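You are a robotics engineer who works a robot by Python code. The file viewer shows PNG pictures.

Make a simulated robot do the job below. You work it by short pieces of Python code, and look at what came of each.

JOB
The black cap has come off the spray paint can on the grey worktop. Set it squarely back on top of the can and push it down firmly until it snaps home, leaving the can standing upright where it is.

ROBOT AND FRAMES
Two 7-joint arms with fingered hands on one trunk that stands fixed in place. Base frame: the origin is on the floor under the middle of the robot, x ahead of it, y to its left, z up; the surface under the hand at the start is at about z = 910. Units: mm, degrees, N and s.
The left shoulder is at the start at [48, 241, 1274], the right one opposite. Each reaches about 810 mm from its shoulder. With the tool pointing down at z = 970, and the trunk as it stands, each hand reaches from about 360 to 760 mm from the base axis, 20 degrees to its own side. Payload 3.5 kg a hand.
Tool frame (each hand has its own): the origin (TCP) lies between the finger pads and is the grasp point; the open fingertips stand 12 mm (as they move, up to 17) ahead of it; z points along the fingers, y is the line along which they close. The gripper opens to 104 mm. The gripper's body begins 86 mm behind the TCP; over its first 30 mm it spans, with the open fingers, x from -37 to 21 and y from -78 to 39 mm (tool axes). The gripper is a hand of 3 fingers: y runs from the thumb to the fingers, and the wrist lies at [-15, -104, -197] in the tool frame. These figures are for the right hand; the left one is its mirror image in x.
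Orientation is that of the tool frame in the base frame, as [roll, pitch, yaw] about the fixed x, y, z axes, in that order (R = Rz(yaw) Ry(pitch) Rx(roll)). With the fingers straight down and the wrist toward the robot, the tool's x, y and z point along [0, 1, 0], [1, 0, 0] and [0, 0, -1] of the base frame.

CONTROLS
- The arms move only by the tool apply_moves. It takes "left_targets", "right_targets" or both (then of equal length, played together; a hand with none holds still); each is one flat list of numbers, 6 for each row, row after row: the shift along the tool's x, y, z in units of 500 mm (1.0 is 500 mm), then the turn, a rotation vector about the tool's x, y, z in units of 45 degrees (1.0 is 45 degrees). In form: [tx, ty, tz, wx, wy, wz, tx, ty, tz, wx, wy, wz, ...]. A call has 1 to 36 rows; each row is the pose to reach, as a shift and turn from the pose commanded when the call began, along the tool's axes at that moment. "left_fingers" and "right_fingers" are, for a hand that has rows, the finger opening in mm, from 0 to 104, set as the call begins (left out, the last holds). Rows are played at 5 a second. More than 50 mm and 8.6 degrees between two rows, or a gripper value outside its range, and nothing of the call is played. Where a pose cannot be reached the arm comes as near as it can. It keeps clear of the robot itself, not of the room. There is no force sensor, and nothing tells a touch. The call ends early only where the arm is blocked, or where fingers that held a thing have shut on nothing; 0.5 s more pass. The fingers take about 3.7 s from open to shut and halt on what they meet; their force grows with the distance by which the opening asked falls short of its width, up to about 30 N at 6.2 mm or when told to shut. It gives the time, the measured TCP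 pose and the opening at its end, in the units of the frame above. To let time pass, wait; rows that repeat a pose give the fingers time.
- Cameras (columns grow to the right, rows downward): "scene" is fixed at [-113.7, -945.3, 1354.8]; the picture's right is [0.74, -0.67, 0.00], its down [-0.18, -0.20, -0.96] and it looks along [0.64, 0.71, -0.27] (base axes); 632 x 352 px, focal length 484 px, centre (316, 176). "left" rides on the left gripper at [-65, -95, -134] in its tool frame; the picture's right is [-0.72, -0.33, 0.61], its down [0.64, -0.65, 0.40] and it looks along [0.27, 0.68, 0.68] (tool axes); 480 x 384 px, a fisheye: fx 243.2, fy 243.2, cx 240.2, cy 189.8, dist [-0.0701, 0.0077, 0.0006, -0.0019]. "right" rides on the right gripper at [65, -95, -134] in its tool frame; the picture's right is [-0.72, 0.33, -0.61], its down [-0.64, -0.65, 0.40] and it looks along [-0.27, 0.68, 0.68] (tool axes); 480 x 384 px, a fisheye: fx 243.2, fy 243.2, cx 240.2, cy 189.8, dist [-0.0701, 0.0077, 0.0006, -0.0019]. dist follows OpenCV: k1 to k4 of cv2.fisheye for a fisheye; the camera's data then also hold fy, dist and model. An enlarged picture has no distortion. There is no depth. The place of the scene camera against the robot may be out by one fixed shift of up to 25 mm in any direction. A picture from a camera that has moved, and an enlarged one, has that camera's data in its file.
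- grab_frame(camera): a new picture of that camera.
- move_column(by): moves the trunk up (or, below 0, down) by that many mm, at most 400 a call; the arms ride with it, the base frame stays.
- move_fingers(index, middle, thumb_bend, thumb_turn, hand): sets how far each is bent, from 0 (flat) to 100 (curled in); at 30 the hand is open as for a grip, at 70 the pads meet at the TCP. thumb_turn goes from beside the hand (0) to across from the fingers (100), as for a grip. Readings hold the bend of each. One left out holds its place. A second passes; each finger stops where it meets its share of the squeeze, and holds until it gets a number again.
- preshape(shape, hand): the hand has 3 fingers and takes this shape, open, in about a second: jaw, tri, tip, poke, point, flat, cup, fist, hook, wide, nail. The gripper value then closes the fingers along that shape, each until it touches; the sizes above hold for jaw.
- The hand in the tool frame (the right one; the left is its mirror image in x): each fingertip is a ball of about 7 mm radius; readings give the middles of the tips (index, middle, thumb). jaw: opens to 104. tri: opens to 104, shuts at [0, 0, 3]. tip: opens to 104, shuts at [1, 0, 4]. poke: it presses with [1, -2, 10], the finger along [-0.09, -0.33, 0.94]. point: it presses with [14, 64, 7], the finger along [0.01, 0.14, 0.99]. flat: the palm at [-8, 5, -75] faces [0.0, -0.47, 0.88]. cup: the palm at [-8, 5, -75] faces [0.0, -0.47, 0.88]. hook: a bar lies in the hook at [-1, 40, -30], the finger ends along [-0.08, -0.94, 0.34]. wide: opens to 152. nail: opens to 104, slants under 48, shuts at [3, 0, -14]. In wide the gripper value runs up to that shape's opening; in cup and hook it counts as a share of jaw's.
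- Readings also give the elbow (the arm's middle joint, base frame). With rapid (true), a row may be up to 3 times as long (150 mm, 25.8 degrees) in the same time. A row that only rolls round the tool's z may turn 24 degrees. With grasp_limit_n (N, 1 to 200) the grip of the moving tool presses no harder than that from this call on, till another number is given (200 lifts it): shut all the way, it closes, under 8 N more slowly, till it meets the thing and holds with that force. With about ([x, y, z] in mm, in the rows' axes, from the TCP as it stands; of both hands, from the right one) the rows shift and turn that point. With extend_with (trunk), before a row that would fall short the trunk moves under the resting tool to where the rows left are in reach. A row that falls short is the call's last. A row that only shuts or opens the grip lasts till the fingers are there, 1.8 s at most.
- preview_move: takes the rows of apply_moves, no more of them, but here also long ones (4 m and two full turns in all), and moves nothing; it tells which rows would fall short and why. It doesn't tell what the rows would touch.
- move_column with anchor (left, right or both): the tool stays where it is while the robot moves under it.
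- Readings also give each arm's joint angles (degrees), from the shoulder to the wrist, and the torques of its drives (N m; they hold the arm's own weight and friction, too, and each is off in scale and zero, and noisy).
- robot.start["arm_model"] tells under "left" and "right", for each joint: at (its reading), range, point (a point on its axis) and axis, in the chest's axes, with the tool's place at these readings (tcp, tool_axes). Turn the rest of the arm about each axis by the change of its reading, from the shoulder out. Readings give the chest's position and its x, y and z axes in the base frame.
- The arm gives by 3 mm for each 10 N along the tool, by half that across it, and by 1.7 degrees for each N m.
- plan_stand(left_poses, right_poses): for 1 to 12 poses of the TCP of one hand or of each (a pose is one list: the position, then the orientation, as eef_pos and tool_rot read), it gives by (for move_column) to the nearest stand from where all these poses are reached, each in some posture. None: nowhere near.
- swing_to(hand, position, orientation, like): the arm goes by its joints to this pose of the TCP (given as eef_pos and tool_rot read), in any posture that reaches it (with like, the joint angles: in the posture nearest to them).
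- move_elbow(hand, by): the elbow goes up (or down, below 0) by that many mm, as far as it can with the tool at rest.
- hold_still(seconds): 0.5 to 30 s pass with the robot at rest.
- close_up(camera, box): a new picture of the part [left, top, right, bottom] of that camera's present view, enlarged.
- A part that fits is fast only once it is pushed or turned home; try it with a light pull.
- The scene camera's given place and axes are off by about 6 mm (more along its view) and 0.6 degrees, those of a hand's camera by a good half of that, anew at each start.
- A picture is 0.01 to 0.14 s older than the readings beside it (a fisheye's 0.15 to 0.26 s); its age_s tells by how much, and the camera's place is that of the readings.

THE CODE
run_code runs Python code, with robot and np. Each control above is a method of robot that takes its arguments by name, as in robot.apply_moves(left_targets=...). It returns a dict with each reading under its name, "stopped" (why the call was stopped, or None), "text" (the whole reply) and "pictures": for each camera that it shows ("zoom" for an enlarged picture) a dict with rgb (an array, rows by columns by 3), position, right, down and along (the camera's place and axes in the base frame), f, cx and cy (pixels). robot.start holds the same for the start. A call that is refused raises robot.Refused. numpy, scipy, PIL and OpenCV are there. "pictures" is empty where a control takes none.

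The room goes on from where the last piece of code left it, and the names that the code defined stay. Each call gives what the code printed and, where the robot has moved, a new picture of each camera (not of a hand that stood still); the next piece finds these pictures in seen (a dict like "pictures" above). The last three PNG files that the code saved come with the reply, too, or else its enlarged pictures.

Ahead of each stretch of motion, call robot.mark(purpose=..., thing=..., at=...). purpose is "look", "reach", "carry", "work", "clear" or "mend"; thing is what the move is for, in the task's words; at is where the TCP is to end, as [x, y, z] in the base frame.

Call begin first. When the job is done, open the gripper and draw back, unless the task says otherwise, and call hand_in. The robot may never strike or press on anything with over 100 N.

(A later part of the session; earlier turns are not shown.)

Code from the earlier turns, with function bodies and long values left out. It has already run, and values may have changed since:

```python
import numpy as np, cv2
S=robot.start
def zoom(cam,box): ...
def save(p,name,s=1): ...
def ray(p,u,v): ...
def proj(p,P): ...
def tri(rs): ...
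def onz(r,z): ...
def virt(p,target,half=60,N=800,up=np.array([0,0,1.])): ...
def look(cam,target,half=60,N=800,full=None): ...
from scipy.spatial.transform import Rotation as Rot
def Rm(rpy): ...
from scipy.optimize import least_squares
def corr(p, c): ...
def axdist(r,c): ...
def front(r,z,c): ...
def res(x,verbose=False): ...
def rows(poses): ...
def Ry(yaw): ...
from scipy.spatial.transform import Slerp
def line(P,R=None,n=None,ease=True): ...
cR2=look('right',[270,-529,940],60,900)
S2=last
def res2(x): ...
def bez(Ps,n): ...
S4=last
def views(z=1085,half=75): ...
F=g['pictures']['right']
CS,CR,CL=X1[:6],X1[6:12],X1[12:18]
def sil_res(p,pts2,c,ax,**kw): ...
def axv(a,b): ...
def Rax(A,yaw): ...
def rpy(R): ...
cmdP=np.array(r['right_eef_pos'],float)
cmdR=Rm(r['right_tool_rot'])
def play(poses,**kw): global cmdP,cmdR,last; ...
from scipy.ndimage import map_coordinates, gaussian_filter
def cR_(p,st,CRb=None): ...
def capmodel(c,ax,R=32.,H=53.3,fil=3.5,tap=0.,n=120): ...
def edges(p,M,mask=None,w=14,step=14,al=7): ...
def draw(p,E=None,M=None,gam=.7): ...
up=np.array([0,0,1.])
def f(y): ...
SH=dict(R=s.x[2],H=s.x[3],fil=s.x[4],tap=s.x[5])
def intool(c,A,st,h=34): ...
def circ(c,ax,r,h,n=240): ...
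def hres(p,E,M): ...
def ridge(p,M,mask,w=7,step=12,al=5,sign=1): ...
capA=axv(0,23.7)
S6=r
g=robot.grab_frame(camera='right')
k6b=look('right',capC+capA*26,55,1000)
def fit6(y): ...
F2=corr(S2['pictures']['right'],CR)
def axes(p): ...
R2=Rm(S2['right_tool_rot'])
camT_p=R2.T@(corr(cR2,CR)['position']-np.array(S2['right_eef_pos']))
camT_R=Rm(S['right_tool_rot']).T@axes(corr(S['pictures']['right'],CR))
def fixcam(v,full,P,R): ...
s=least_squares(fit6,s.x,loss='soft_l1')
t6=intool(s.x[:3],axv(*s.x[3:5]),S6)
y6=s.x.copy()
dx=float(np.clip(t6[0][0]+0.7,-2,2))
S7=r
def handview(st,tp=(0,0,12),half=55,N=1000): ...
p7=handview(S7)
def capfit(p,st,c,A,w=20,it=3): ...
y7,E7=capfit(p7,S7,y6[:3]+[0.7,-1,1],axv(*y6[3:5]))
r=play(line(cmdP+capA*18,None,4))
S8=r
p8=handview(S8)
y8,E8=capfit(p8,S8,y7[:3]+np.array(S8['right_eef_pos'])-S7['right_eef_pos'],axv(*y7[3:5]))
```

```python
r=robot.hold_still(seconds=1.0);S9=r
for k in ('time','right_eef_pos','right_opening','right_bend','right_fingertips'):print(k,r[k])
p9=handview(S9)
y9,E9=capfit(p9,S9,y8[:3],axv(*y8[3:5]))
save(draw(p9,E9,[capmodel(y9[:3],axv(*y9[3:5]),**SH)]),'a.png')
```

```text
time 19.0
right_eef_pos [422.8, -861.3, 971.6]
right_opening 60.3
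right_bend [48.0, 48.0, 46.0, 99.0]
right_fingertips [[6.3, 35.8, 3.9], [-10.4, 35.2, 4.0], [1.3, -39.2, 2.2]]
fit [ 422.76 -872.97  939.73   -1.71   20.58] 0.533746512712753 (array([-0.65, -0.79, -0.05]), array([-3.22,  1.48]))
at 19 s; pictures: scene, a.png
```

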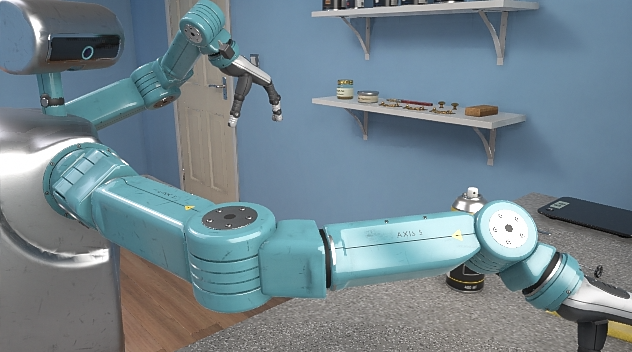

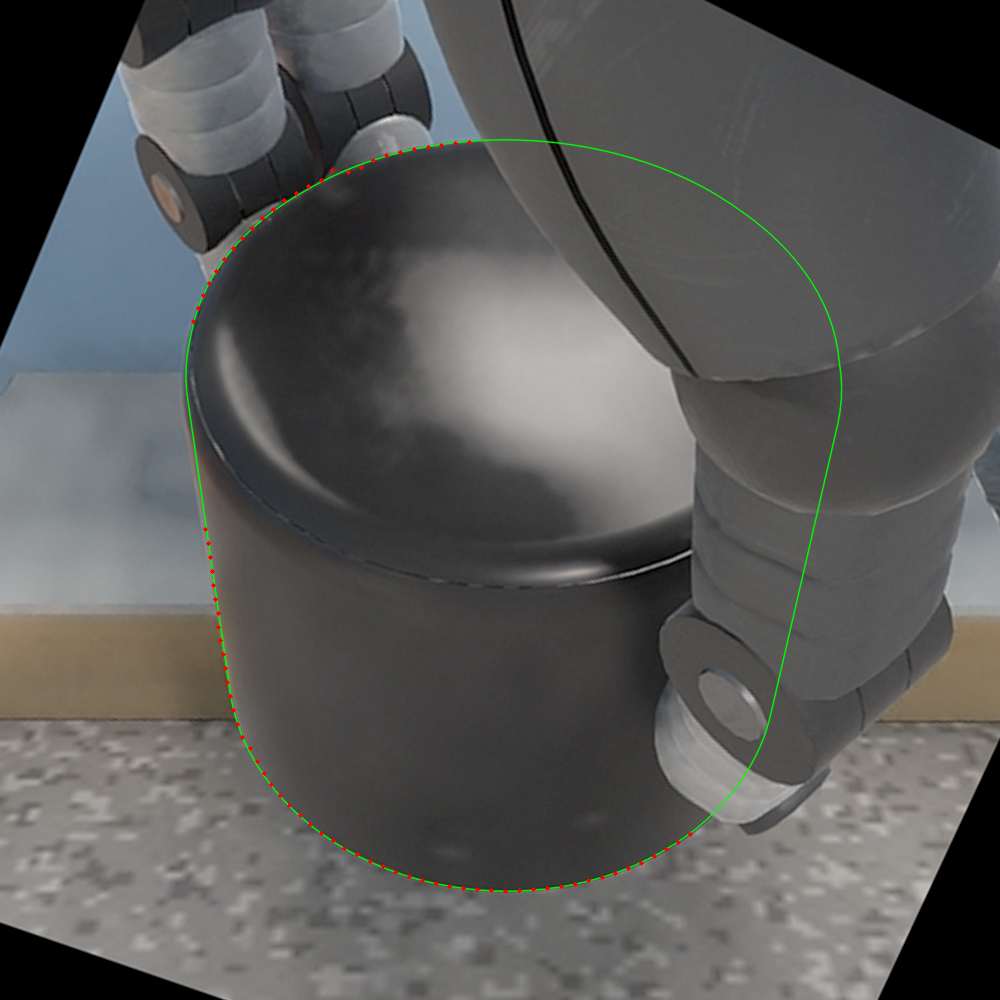

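```python
R9=Rm(S9['right_tool_rot'])
aT=R9.T@axv(*y9[3:5]); bT=R9.T@(y9[:3]-np.array(S9['right_eef_pos']));print(aT,bT)
def level(R,aT):
    A=R@aT;ax=np.cross(A,up);n=np.linalg.norm(ax)
    return Rot.from_rotvec(ax/n*np.arcsin(n)).as_matrix()@R
Rp=level(Ry(55),aT)
canC=np.array([591.5,-544.3])
Ph=np.r_[canC,1098]-Rp@bT-np.array([0,-0.85,-1.0]);print(Ph)
n=16
path=bez([cmdP,cmdP+[10,45,150],Ph+[-15,-30,75],Ph],n)
sl=Slerp([0,1],Rot.from_matrix([cmdR,Rp]));tt=(1-np.cos(np.pi*np.minimum(1,np.arange(1,n+1)/12)))/2
poses=[(p,sl(min(1,t)).as_matrix()) for p,t in zip(path,tt)]
print(np.c_[path,np.linalg.norm(path[:,:2]-canC,axis=1)],np.linalg.norm(np.diff(path,axis=0),axis=1).max())
pv=robot.preview_move(right_targets=rows(poses+[(Ph-[0,0,55],Rp)]));print(pv['text'])
if 'every row is in reach' in pv['text']:
    robot.mark(purpose='carry',thing='black cap',at=[float(Ph[0]),float(Ph[1]),1088])
    r=play(poses);S10=r
    p10=handview(S10)
    R10=Rm(S10['right_tool_rot'])
    y10,E10=capfit(p10,S10,np.array(S10['right_eef_pos'])+R10@bT,R10@aT)
    s10=corr(look('scene',np.array([591.5,-544.3,1095])+[5,-7,28],80,1000),CS)
    h10=handview(S10,(0,0,70),110,1000)
    save(s10,'a.png');save(h10,'b.png')
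```

```text
[-0.06  0.03 -1.  ] [ 1.26 -1.67 33.88]
[ 592.52 -543.38 1132.93]
[[ 423.55 -859.17  976.85  356.86]
 [ 424.82 -854.87  988.63  352.47]
 [ 427.98 -846.35 1006.97  343.47]
 [ 434.03 -832.36 1029.89  328.29]
 [ 443.61 -812.34 1055.06  306.13]
 [ 456.72 -786.66 1080.24  277.32]
 [ 472.83 -756.39 1103.7   243.04]
 [ 491.11 -723.01 1124.16  204.98]
 [ 510.58 -688.15 1140.68  165.05]
 [ 530.18 -653.5  1152.58  125.24]
 [ 548.85 -620.76 1159.28   87.55]
 [ 565.48 -591.66 1160.35   54.04]
 [ 578.88 -568.14 1155.59   26.98]
 [ 587.69 -552.41 1146.13    8.96]
 [ 591.62 -545.13 1136.7     0.84]
 [ 592.52 -543.38 1132.93    1.38]] 43.20984301142108
every row is in reach
right fingertips at the last pose, as now bent (base frame): [[625.0, -560.0, 1073.0], [615.0, -574.0, 1074.0], [560.0, -521.0, 1072.0]]
stopped None t 22.6 cmd [ 592.52 -543.38 1132.93] [178.52   3.22  54.96]
  eef_pos [592.6, -544.0, 1130.9]
  tool_rot [178.6, 3.1, 54.9]
  opening 60.7
  bend [48.0, 48.0, 46.0, 100.0]
  fingertips [[6.3, 35.8, 3.9], [-9.6, 35.3, 4.1], [0.4, -39.4, 3.1]]
  joint angles [96.9, 48.4, -28.8, 65.5, 30.2, -104.8, 19.8]
  joint torques [13.64, -0.39, 2.32, 2.71, -0.14, 0.62, 0.15]
  elbow [304.5, -454.8, 1128.3]
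fit [ 591.35 -545.26 1096.95    0.31    2.65] 0.5509602131304518 (array([-0.35, -1.05, -0.02]), array([-0.75,  0.13]))
at 23 s; pictures: scene, right, a.png, b.png
```

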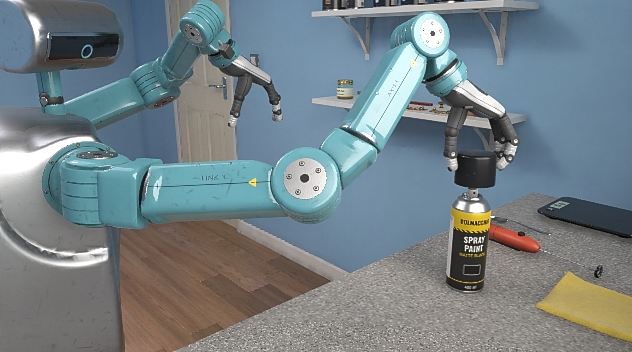

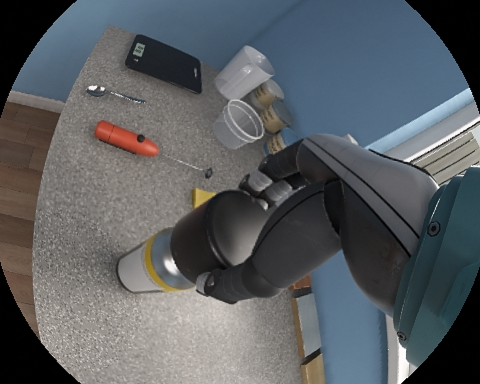

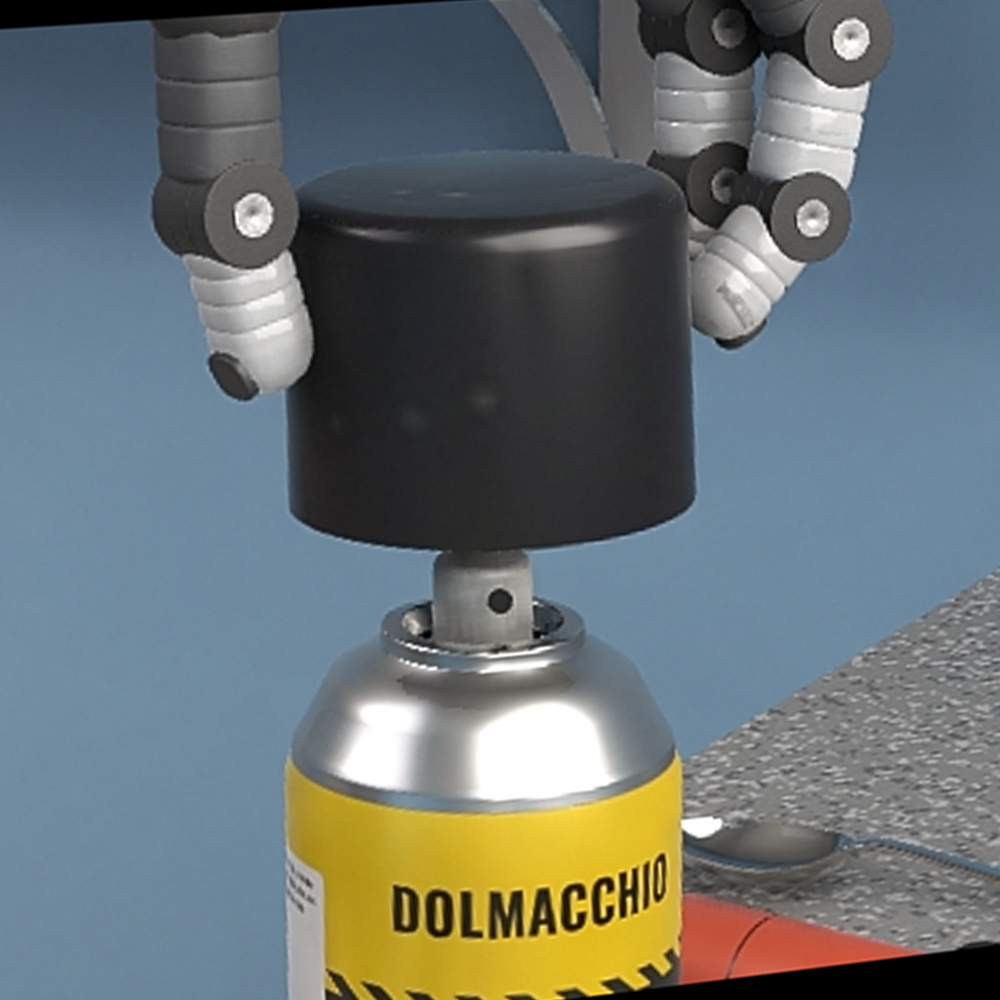

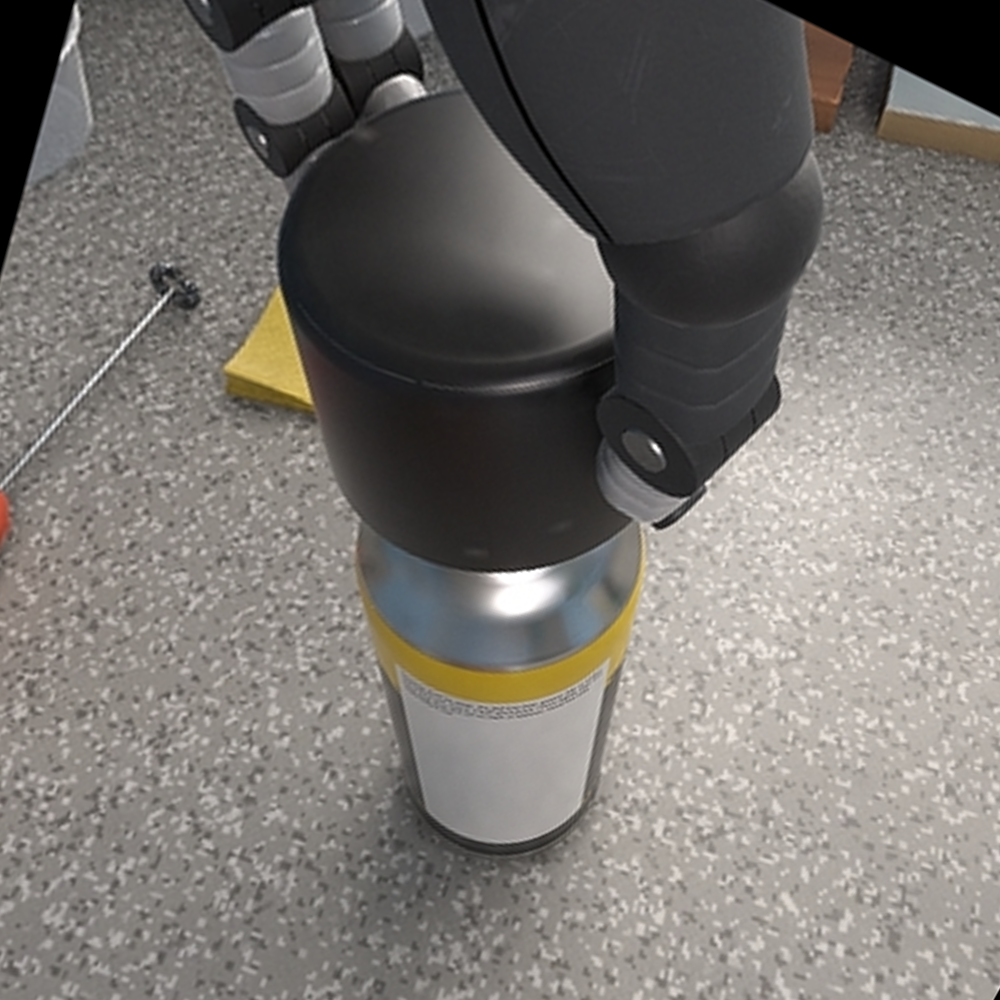

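```python
def edge_u(p,u,v,w=7,al=5,slope=0):
    im=np.log(gaussian_filter(p['rgb'].astype(float),(1,1,0))+20)
    d=np.arange(-w,w+.01,.25);a=np.arange(-al,al+1)
    U=u+d[:,None]+slope*a[None,:]-.5;V=v+a[None,:]+0*d[:,None]-.5
    pr=np.stack([map_coordinates(im[...,k],[V,U],order=1).mean(1) for k in range(3)],1)
    return u+d[np.linalg.norm(np.gradient(pr,axis=0),axis=1).argmax()]
def lat(p,l,r,v,c,sl=0):
    a=edge_u(p,l,v,slope=sl);b=edge_u(p,r,v,slope=-sl);da,db=axdist(ray(p,a,v),c),axdist(ray(p,b,v),c)
    return a,b,round((da+db)/2,2),round((db-da)/2,2)
print('scene right',s10['right'],'hand right',h10['right'])
for v in (790,850,950): print('can scene',lat(s10,286,682,v,canC))
for v in (410,450,490): print('cap scene',lat(s10,287,694,v,canC))
for l,rr,v in ((358,643,590),(370,633,630),(396,609,740),(405,600,780)): print('can hand',lat(h10,l,rr,v,canC,.24))
Es10=edges(s10,capmodel(y10[:3],axv(*y10[3:5]),**SH),lambda u,v:(v>400 and not 420<u<545) or (v<200 and 320<u<630),w=12)
s=least_squares(lambda y:np.r_[sil_res(p10,E10,y[:3],axv(*y[3:5]),**SH),sil_res(s10,Es10+y[5:7],y[:3],axv(*y[3:5]),**SH)],np.r_[y10,0,0],loss='soft_l1');print(s.x,np.median(abs(s.fun)));yj=s.x.copy()
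print('cap lateral in hand view',(yj[:2]-canC)@h10['right'][:2])
save(draw(s10,Es10,capmodel(yj[:3],axv(*yj[3:5]),**SH)),'a.png')
```

```text
scene right [ 0.49 -0.87 -0.01] hand right [-0.95 -0.3  -0.  ]
can scene (np.float64(287.75), np.float64(681.75), np.float64(0.2), np.float64(32.18))
can scene (np.float64(286.25), np.float64(681.75), np.float64(0.01), np.float64(32.41))
can scene (np.float64(286.75), np.float64(675.25), np.float64(-0.6), np.float64(32.02))
cap scene (np.float64(287.0), np.float64(692.25), np.float64(1.4), np.float64(32.42))
cap scene (np.float64(288.0), np.float64(693.75), np.float64(1.56), np.float64(32.53))
cap scene (np.float64(289.0), np.float64(695.25), np.float64(1.72), np.float64(32.64))
can hand (np.float64(360.5), np.float64(640.0), np.float64(0.92), np.float64(32.79))
can hand (np.float64(371.5), np.float64(629.25), np.float64(0.92), np.float64(32.46))
can hand (np.float64(398.0), np.float64(606.0), np.float64(1.26), np.float64(32.68))
can hand (np.float64(398.0), np.float64(599.75), np.float64(0.25), np.float64(34.68))
[ 591.01 -545.17 1096.88    1.46    2.22   -7.95   -6.29] 0.6446356680854706
cap lateral in hand view 0.7303915954812964
at 23 s; pictures: a.png
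```

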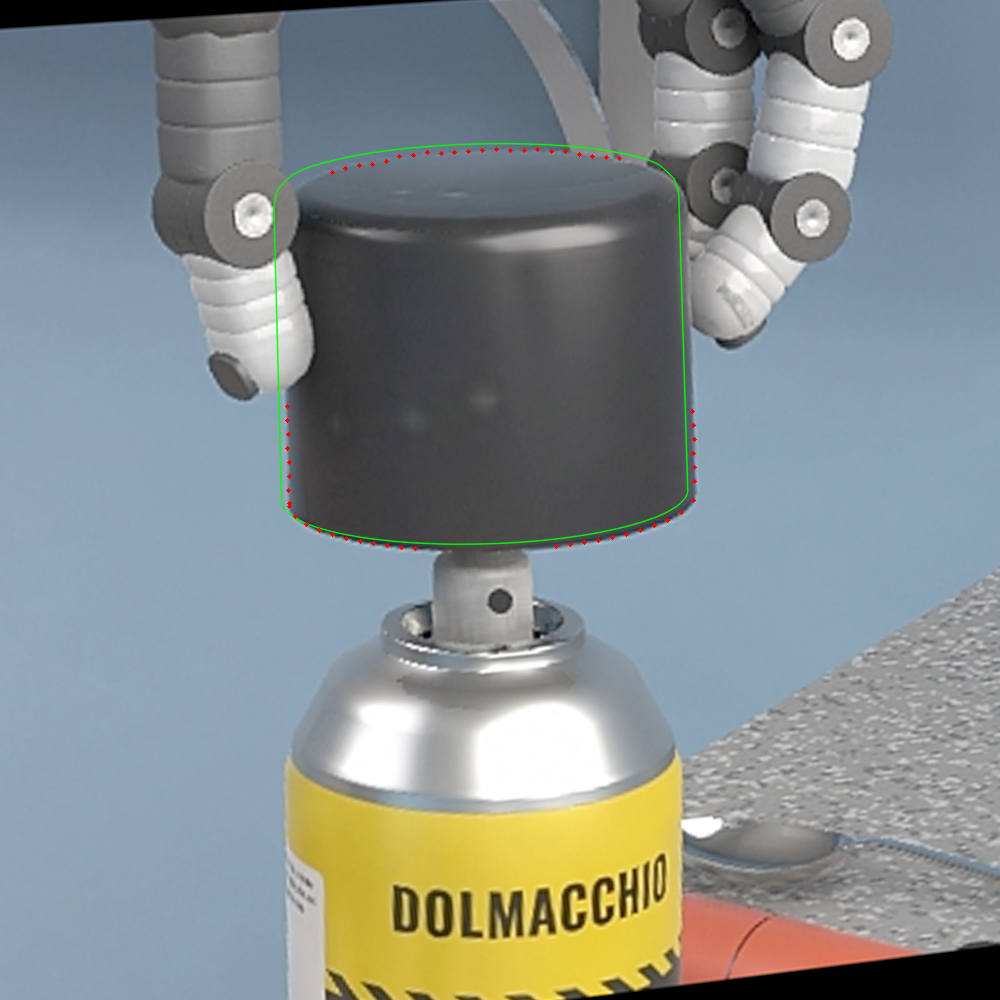

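```python
A=axv(1.1,2.3)
aT=R10.T@A; bT=R10.T@(yj[:3]-np.array(S10['right_eef_pos']))
rim=cmdP+cmdR@bT
dR=level(R10,aT)@R10.T
Rn=dR@cmdR
d=np.array([-0.8,1.55,0])
sl=Slerp([0,1],Rot.from_matrix([cmdR,Rn]))
poses=[]
for t,dz in ((.4,3),(.85,11),(1,22),(1,30),(1,33)):
    R=sl(t).as_matrix();poses.append((rim+d*t-[0,0,dz]-R@bT,R))
r=play(poses);S11=r
def measure(st):
    global aT,bT
    R=Rm(st['right_tool_rot']);P=np.array(st['right_eef_pos'])
    p=handview(st)
    y,E=capfit(p,st,P+R@bT,R@aT)
    sv=corr(look('scene',np.array([591.5,-544.3,1078])+[5,-7,28],60,1000),CS)
    hv=handview(st,(0,0,50),75,1000)
    save(sv,'a.png');save(hv,'b.png')
    return p,y,E,sv,hv
p11,y11,E11,s11,h11=measure(S11)
```

```text
stopped None t 24.1 cmd [ 591.07 -543.19 1099.98] [178.94   0.71  54.97]
  eef_pos [590.9, -544.3, 1099.2]
  tool_rot [179.3, 0.7, 54.9]
  opening 61.1
  bend [48.0, 48.0, 46.0, 99.0]
  fingertips [[6.3, 35.8, 3.9], [-9.6, 35.3, 4.1], [0.4, -39.4, 3.1]]
  joint angles [89.2, 51.0, -25.2, 70.6, 33.4, -103.1, 23.1]
  joint torques [12.21, 1.96, 3.01, 3.2, -0.05, 0.59, 0.22]
  elbow [291.1, -466.8, 1104.7]
fit [ 590.03 -544.   1065.37   -0.38    0.47] 0.5559993408500645 (array([-0.16, -1.23, -0.19]), array([-0.54,  0.12]))
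at 24 s; pictures: scene, right, a.png, b.png
```

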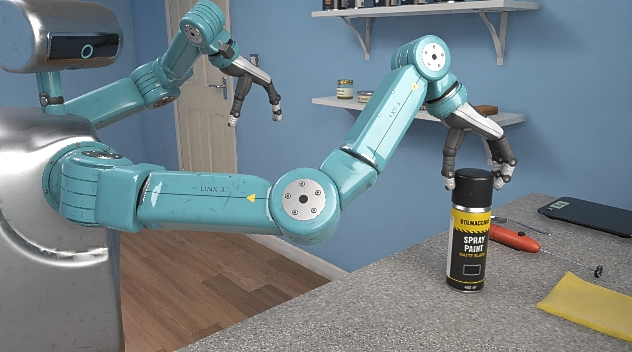

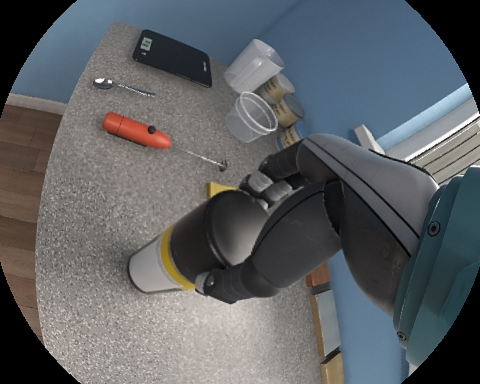

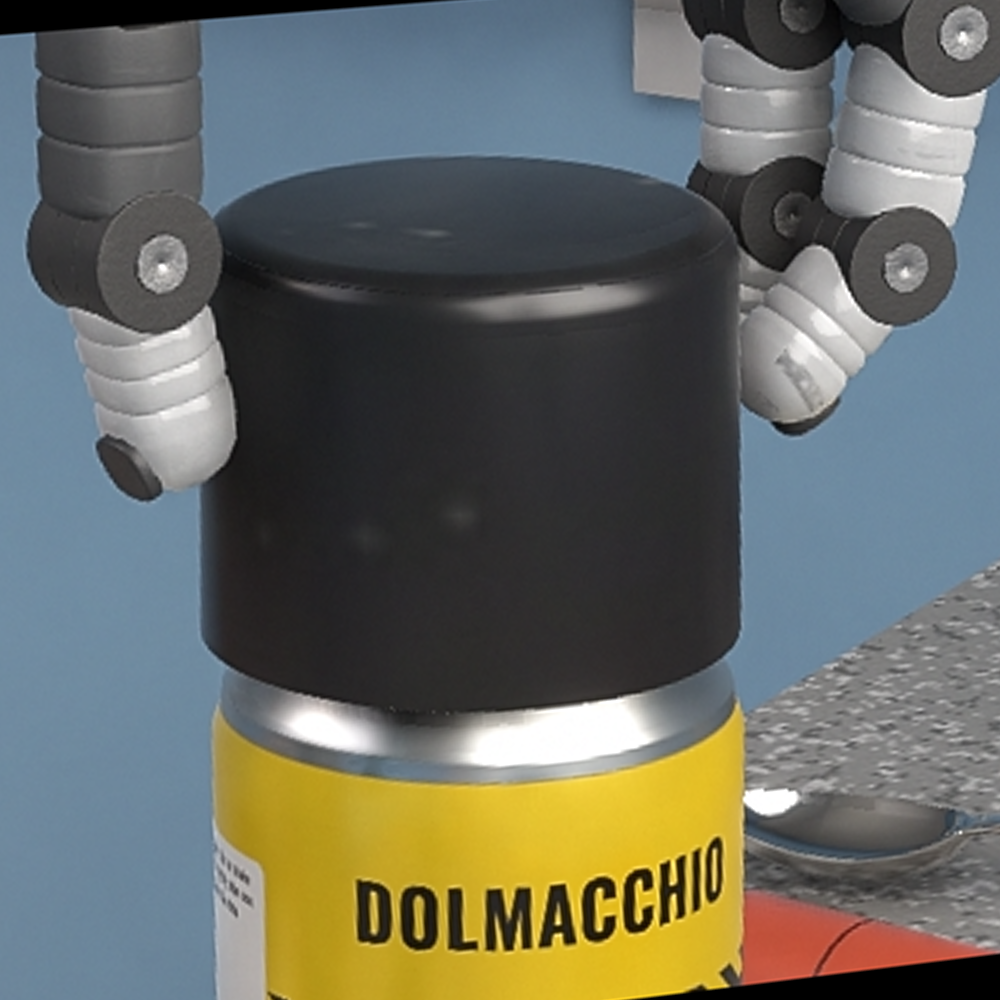

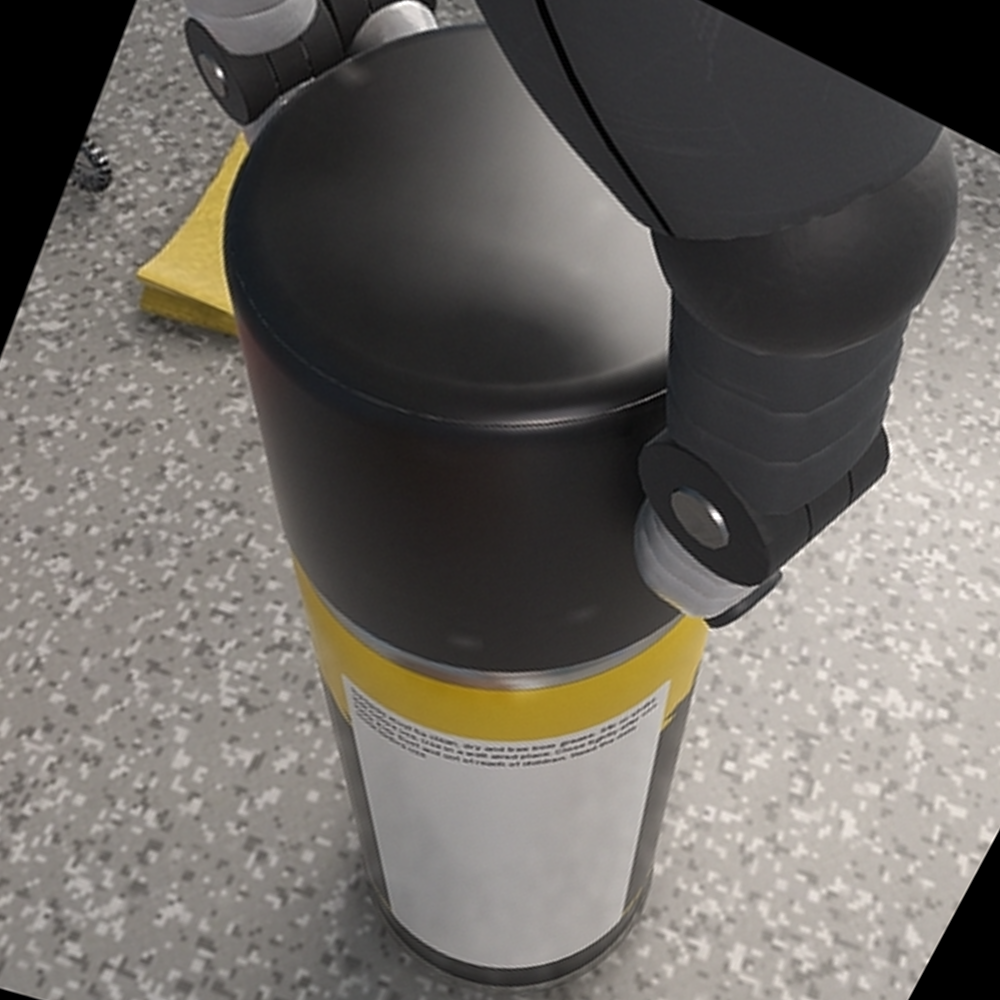

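```python
for v in (730,770,800): print('can scene',lat(s11,212,744,v,canC))
for v in (510,560,620): print('cap scene',lat(s11,201,740,v,canC))
for l,rr,v in ((318,703,650),(323,698,675),(352,671,800),(362,660,850)): print('can hand',lat(h11,l,rr,v,canC,.22))
Es=edges(s11,capmodel(y11[:3]-[0,0,2],axv(*y11[3:5]),**SH),lambda u,v:(v>510) or (v<215 and 240<u<670),w=16)
s=least_squares(lambda y:np.r_[sil_res(p11,E11,y[:3],axv(*y[3:5]),**SH),sil_res(s11,Es+y[5:7],y[:3],axv(*y[3:5]),**SH)],np.r_[y11,0,-15],loss='soft_l1');print(s.x,np.median(abs(s.fun)));yj=s.x.copy()
print('cap lateral in hand view',(yj[:2]-canC)@h11['right'][:2],(y11[:2]-canC)@h11['right'][:2],h11['right'])
```

```text
can scene (np.float64(211.75), np.float64(745.25), np.float64(0.09), np.float64(32.49))
can scene (np.float64(217.25), np.float64(739.75), np.float64(0.05), np.float64(31.88))
can scene (np.float64(217.0), np.float64(742.75), np.float64(0.2), np.float64(32.12))
cap scene (np.float64(200.75), np.float64(740.0), np.float64(-0.7), np.float64(32.53))
cap scene (np.float64(200.75), np.float64(740.25), np.float64(-0.73), np.float64(32.61))
cap scene (np.float64(201.0), np.float64(740.25), np.float64(-0.77), np.float64(32.68))
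can hand (np.float64(314.75), np.float64(701.0), np.float64(1.21), np.float64(32.42))
can hand (np.float64(320.0), np.float64(697.75), np.float64(1.38), np.float64(32.7))
can hand (np.float64(350.5), np.float64(667.25), np.float64(1.47), np.float64(32.65))
can hand (np.float64(358.75), np.float64(655.25), np.float64(1.12), np.float64(33.05))
[ 589.66 -544.05 1065.25    0.94    0.46   -3.38  -20.97] 0.7072331157090304
cap lateral in hand view 1.63559752657707 1.2741905529620687 [-0.94 -0.35 -0.  ]
at 24 s; pictures: none, as the robot has not moved
```

```python
d=np.array([0.4,-0.7,0]);P0=cmdP.copy()
r=play([(P0+d*t-[0,0,dz],cmdR) for t,dz in ((1,2),(1,5),(1,8),(1,10),(1,11))]);S12=r
p12,y12,E12,s12,h12=measure(S12)
```

```text
stopped None t 25.4 cmd [ 591.47 -543.89 1088.98] [178.94   0.71  54.97]
  eef_pos [590.6, -544.4, 1091.5]
  tool_rot [178.9, 0.9, 54.9]
  opening 61.1
  bend [48.0, 48.0, 46.0, 99.0]
  fingertips [[6.3, 35.8, 3.9], [-11.6, 34.0, 4.3], [1.1, -39.9, 2.9]]
  joint angles [87.4, 51.5, -24.6, 71.6, 33.7, -102.2, 23.7]
  joint torques [9.94, 1.04, 1.72, 1.53, 0.22, -0.15, 0.12]
  elbow [289.7, -469.0, 1096.2]
fit [ 589.82 -544.3  1058.66   -0.35    0.34] 0.5743479807240988 (array([-0.33, -0.96, -1.17]), array([-0.82,  0.62]))
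at 25 s; pictures: scene, right, a.png, b.png
```

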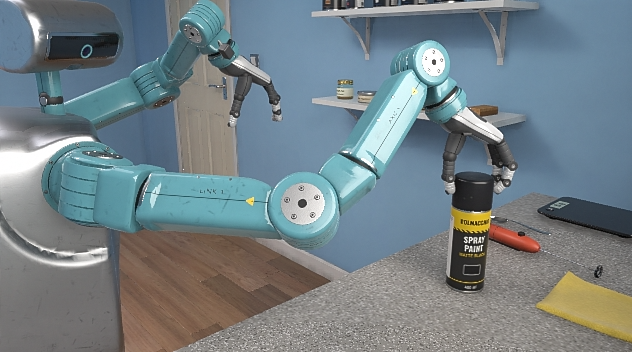

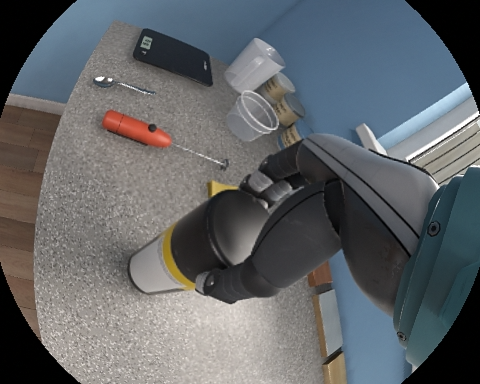

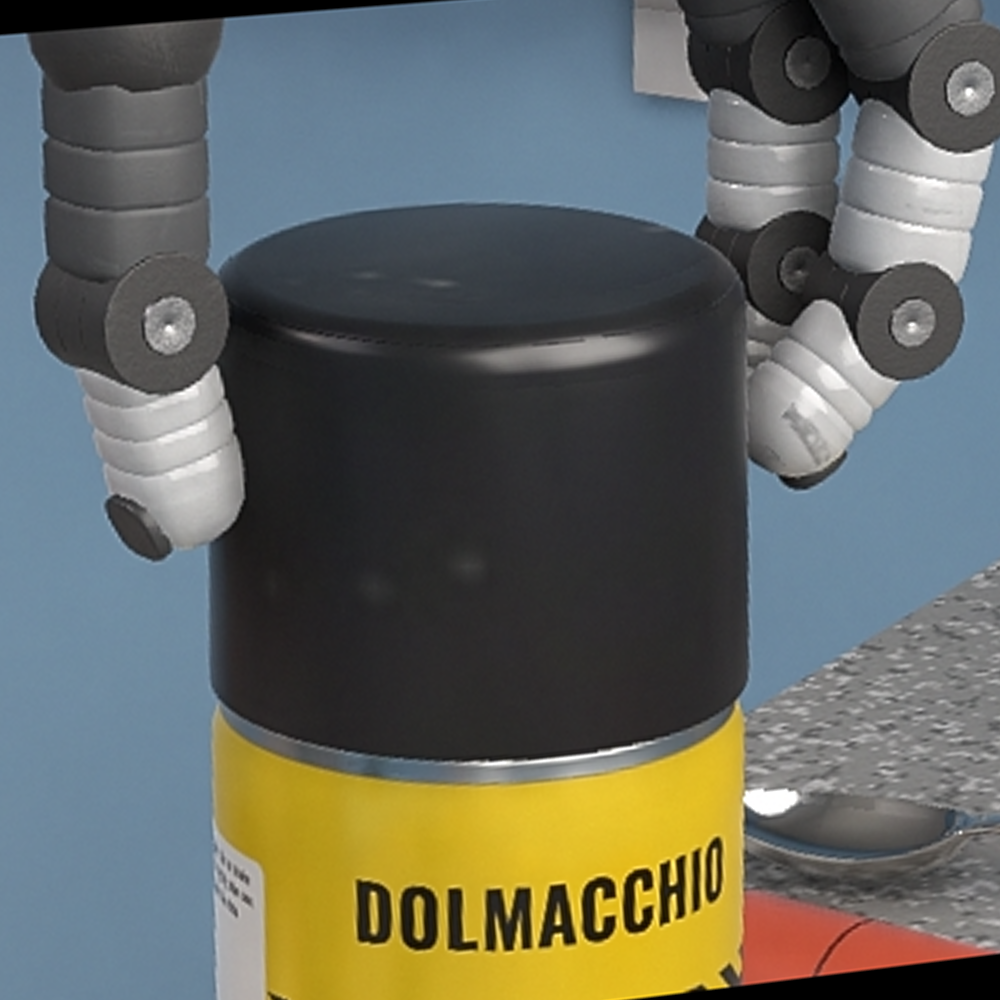

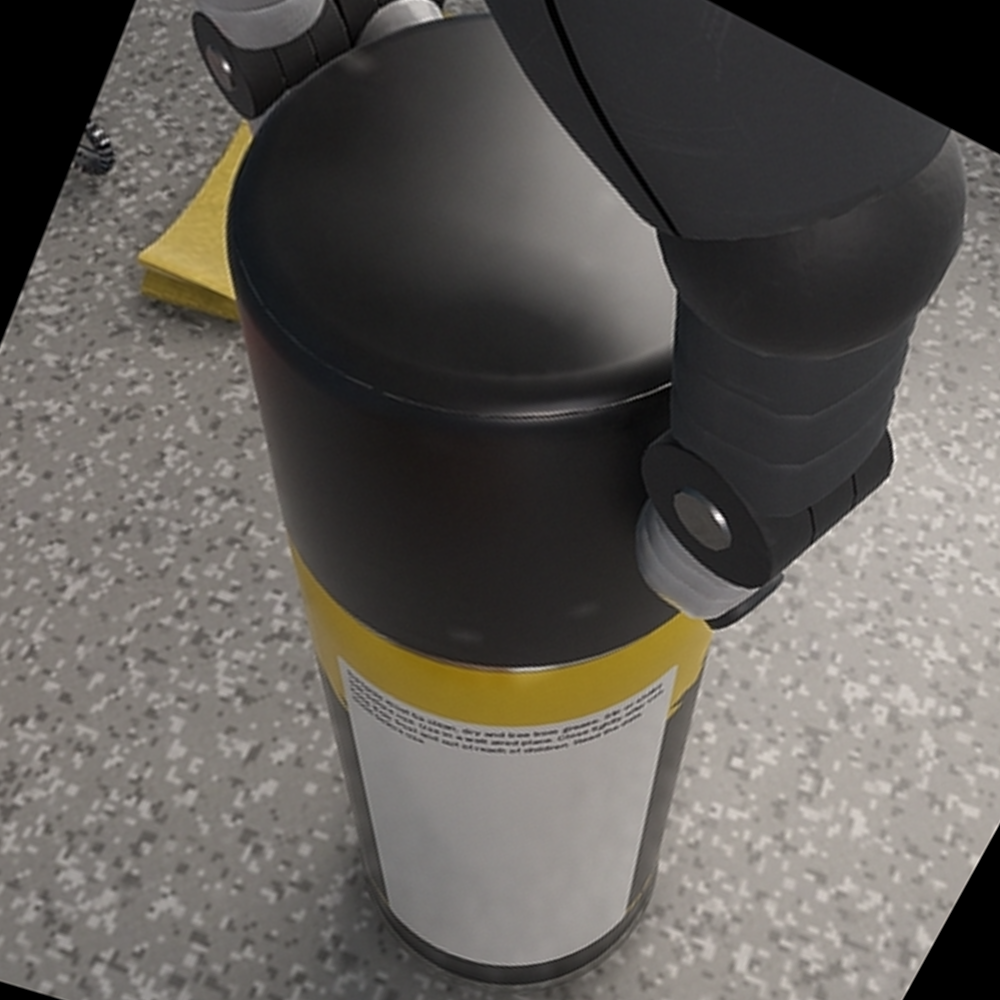

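```python
robot.mark(purpose='clear',thing='black cap',at=[591,-543,1134])
P0=cmdP.copy();Rq=Ry(55)
Pt=np.array([590.1,-544.3,1134])+Rq@np.array([1.3,-0.7,0])+[0.2,1.0,0]
sl=Slerp([0,1],Rot.from_matrix([cmdR,Rq]))
poses=[(P0+[0,0,1.5],cmdR)]+[(P0+[0,0,2.5],cmdR)]*4+[(P0+(Pt-P0)*t,sl(t).as_matrix()) for t in (.2,.55,.88,1)]
r=play(poses,right_fingers=80)
robot.mark(purpose='work',thing='black cap',at=[591,-543,1112])
r=play([(cmdP,cmdR)]*9,right_fingers=20,grasp_limit_n=200);S13=r
def sview(): return corr(look('scene',np.array([591.5,-544.3,1078])+[5,-7,28],60,1000),CS)
s13=sview();save(s13,'a.png')
h13=handview(S13,(0,0,40),75,1000);save(h13,'b.png')
```

```text
stopped None t 27.6 cmd [ 590.47 -541.83 1134.  ] [180.   0.  55.]
  eef_pos [588.7, -542.7, 1132.4]
  tool_rot [-179.8, 0.1, 54.9]
  opening 81.2
  bend [39.0, 39.0, 39.0, 98.0]
  fingertips [[6.2, 46.6, 4.3], [-10.6, 47.3, 3.4], [0.4, -48.1, 2.7]]
  joint angles [97.2, 48.2, -26.7, 64.1, 31.4, -105.6, 19.9]
  joint torques [13.05, -0.29, 2.15, 3.01, -0.1, 0.55, 0.15]
  elbow [301.7, -457.9, 1129.3]
stopped None t 30.8 cmd [ 590.47 -541.83 1134.  ] [180.   0.  55.]
  eef_pos [588.8, -542.7, 1132.0]
  tool_rot [-179.8, 0.1, 54.9]
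  opening 20.1
  bend [62.0, 62.0, 62.0, 100.0]
  fingertips [[5.9, 17.2, 4.2], [-11.3, 17.0, 4.4], [0.0, -16.5, 2.5]]
  joint angles [97.1, 48.2, -26.7, 64.2, 31.4, -105.5, 20.0]
  joint torques [13.07, 0.1, 2.27, 3.09, -0.04, 0.55, 0.16]
  elbow [301.7, -457.9, 1129.3]
at 31 s; pictures: scene, right, a.png, b.png
```

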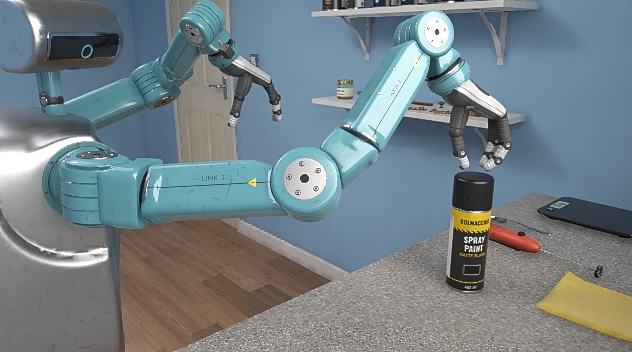

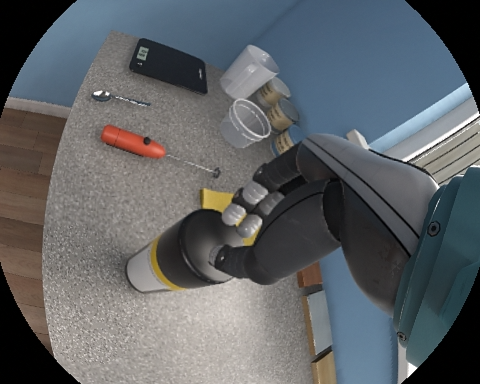

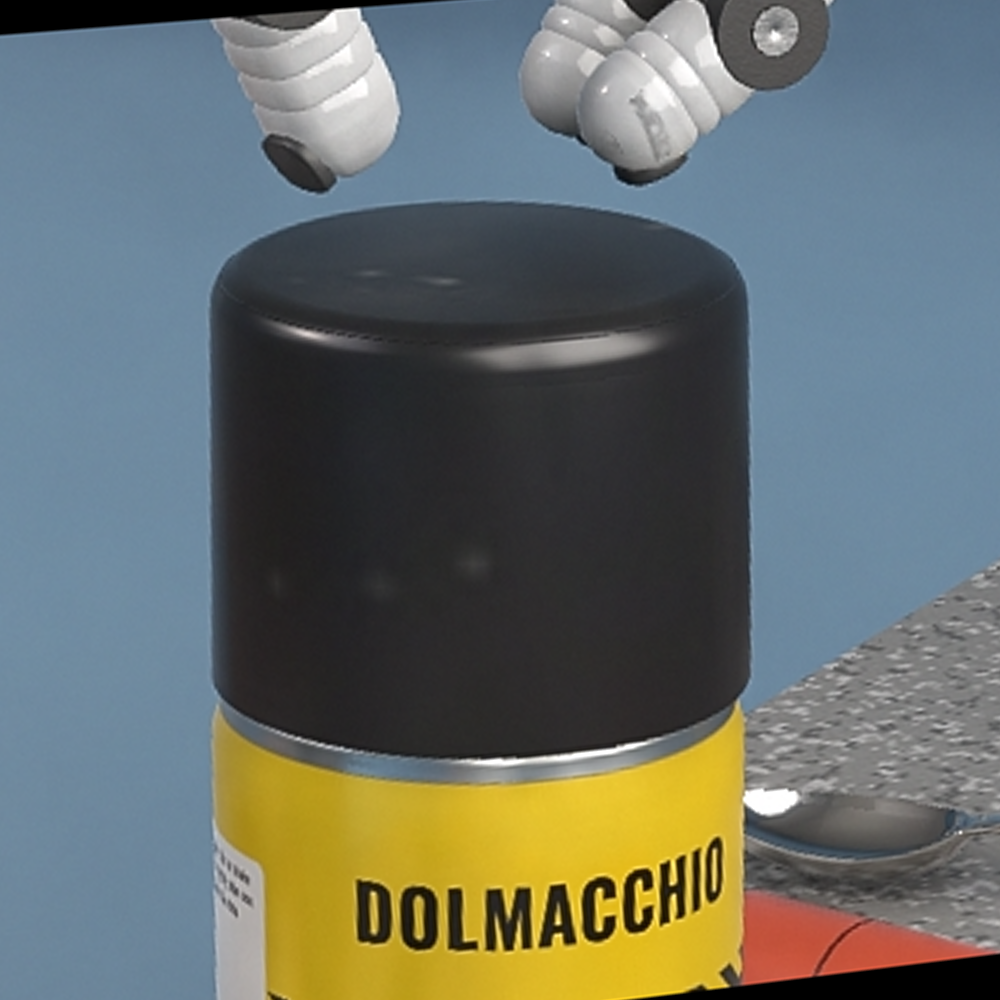

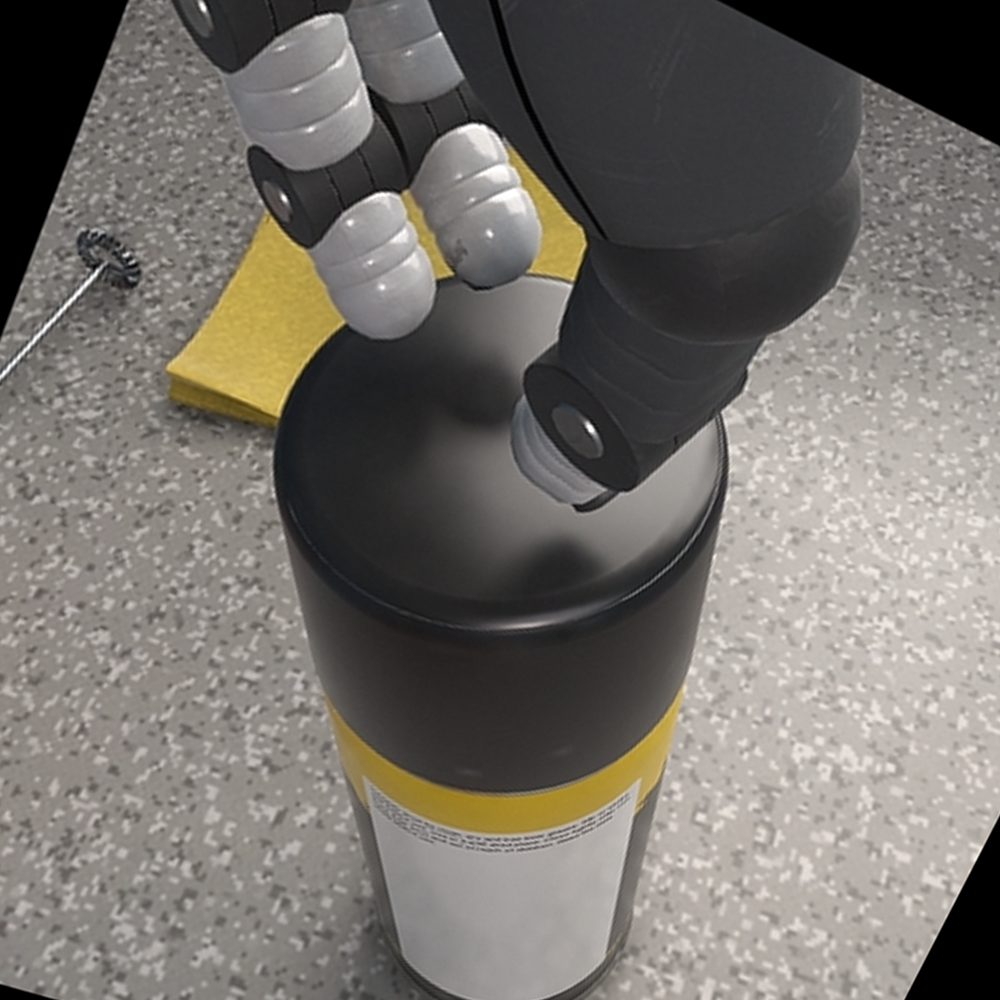

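```python
AM=S['arm_model']['right']
def jac(st):
    pts_=np.array(AM['point'],float);ax=np.array(AM['axis'],float);tcp=np.array(AM['tcp'],float)
    dq=np.radians(np.array(st['right_joint angles'])-AM['at'])
    for i in range(7):
        Q=Rot.from_rotvec(ax[i]*dq[i]).as_matrix();o=pts_[i].copy()
        pts_[i+1:]=(pts_[i+1:]-o)@Q.T+o;ax[i+1:]=ax[i+1:]@Q.T;tcp=Q@(tcp-o)+o
    return np.cross(ax,tcp-pts_)@np.array(st['chest axes'])/1000
def force(st,ref):
    return np.linalg.lstsq(jac(st),np.array(st['right_joint torques'])-ref['right_joint torques'],rcond=None)[0]
print('seat force',force(S12,S11))
P0=cmdP.copy()
r=play([(P0+[0.5,0,-dz],cmdR) for dz in (4,9,12,15,18,20.5,22.5,22.5)]);S14=r
print('force',force(S14,S13))
s14=sview();save(s14,'a.png')
```

```text
seat force [ 0.2   0.53 -5.35]
stopped None t 32.9 cmd [ 590.97 -541.83 1111.5 ] [180.   0.  55.]
  eef_pos [589.7, -541.7, 1121.8]
  tool_rot [179.6, -0.6, 54.7]
  opening 18.5
  bend [62.0, 62.0, 63.0, 100.0]
  fingertips [[5.9, 17.2, 4.2], [-11.3, 17.0, 4.4], [0.0, -16.5, 2.5]]
  joint angles [94.9, 50.1, -27.5, 66.6, 34.1, -104.1, 22.2]
  joint torques [2.18, -0.72, -1.39, -1.87, 0.49, -1.54, -0.15]
  elbow [298.6, -463.1, 1122.2]
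force [  0.83  -0.61 -21.66]
at 33 s; pictures: scene, right, a.png
```

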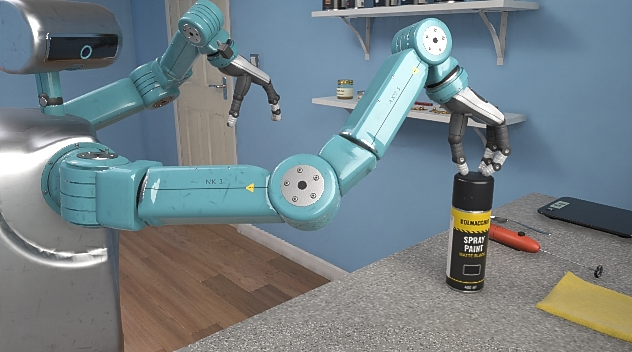

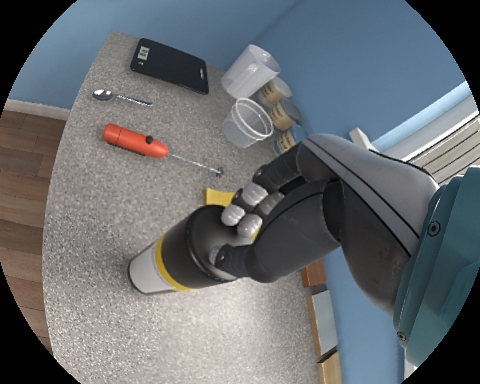

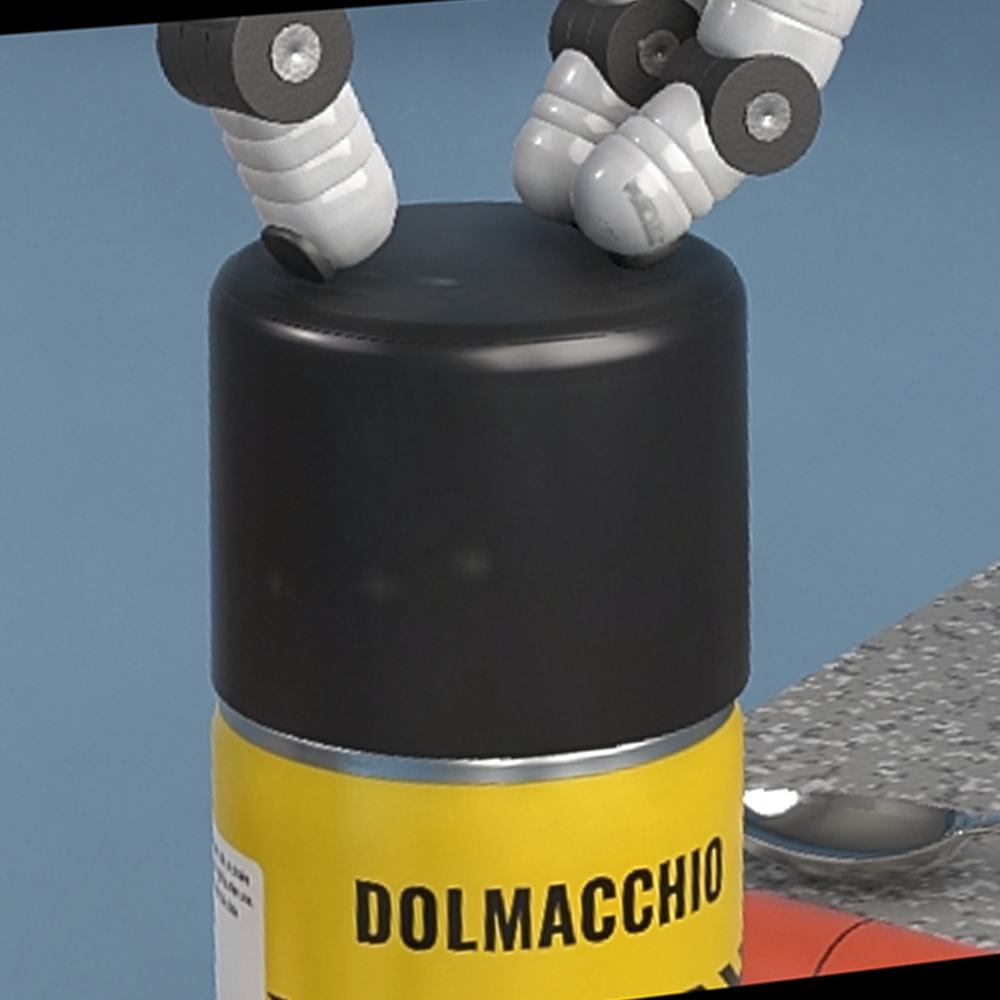

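```python
P0=cmdP.copy()
r=play([(P0+[0,0,-dz],cmdR) for dz in (2.5,5,7,7)]);S15=r
print('force',force(S15,S13))
s15=sview();save(s15,'a.png')
```

```text
stopped None t 34.3 cmd [ 590.97 -541.83 1104.5 ] [180.   0.  55.]
  eef_pos [586.8, -539.6, 1119.0]
  tool_rot [179.6, -0.6, 55.0]
  opening 19.9
  bend [71.0, 68.0, 63.0, 100.0]
  fingertips [[5.3, 7.7, 1.5], [-10.8, 12.4, 0.9], [0.5, -8.1, -0.1]]
  joint angles [93.9, 50.5, -27.1, 67.7, 34.6, -104.2, 22.6]
  joint torques [-2.48, -0.33, -2.51, -3.29, 0.09, -0.87, -0.01]
  elbow [294.0, -463.4, 1119.9]
force [  6.69  -5.36 -29.87]
at 34 s; pictures: scene, a.png
```

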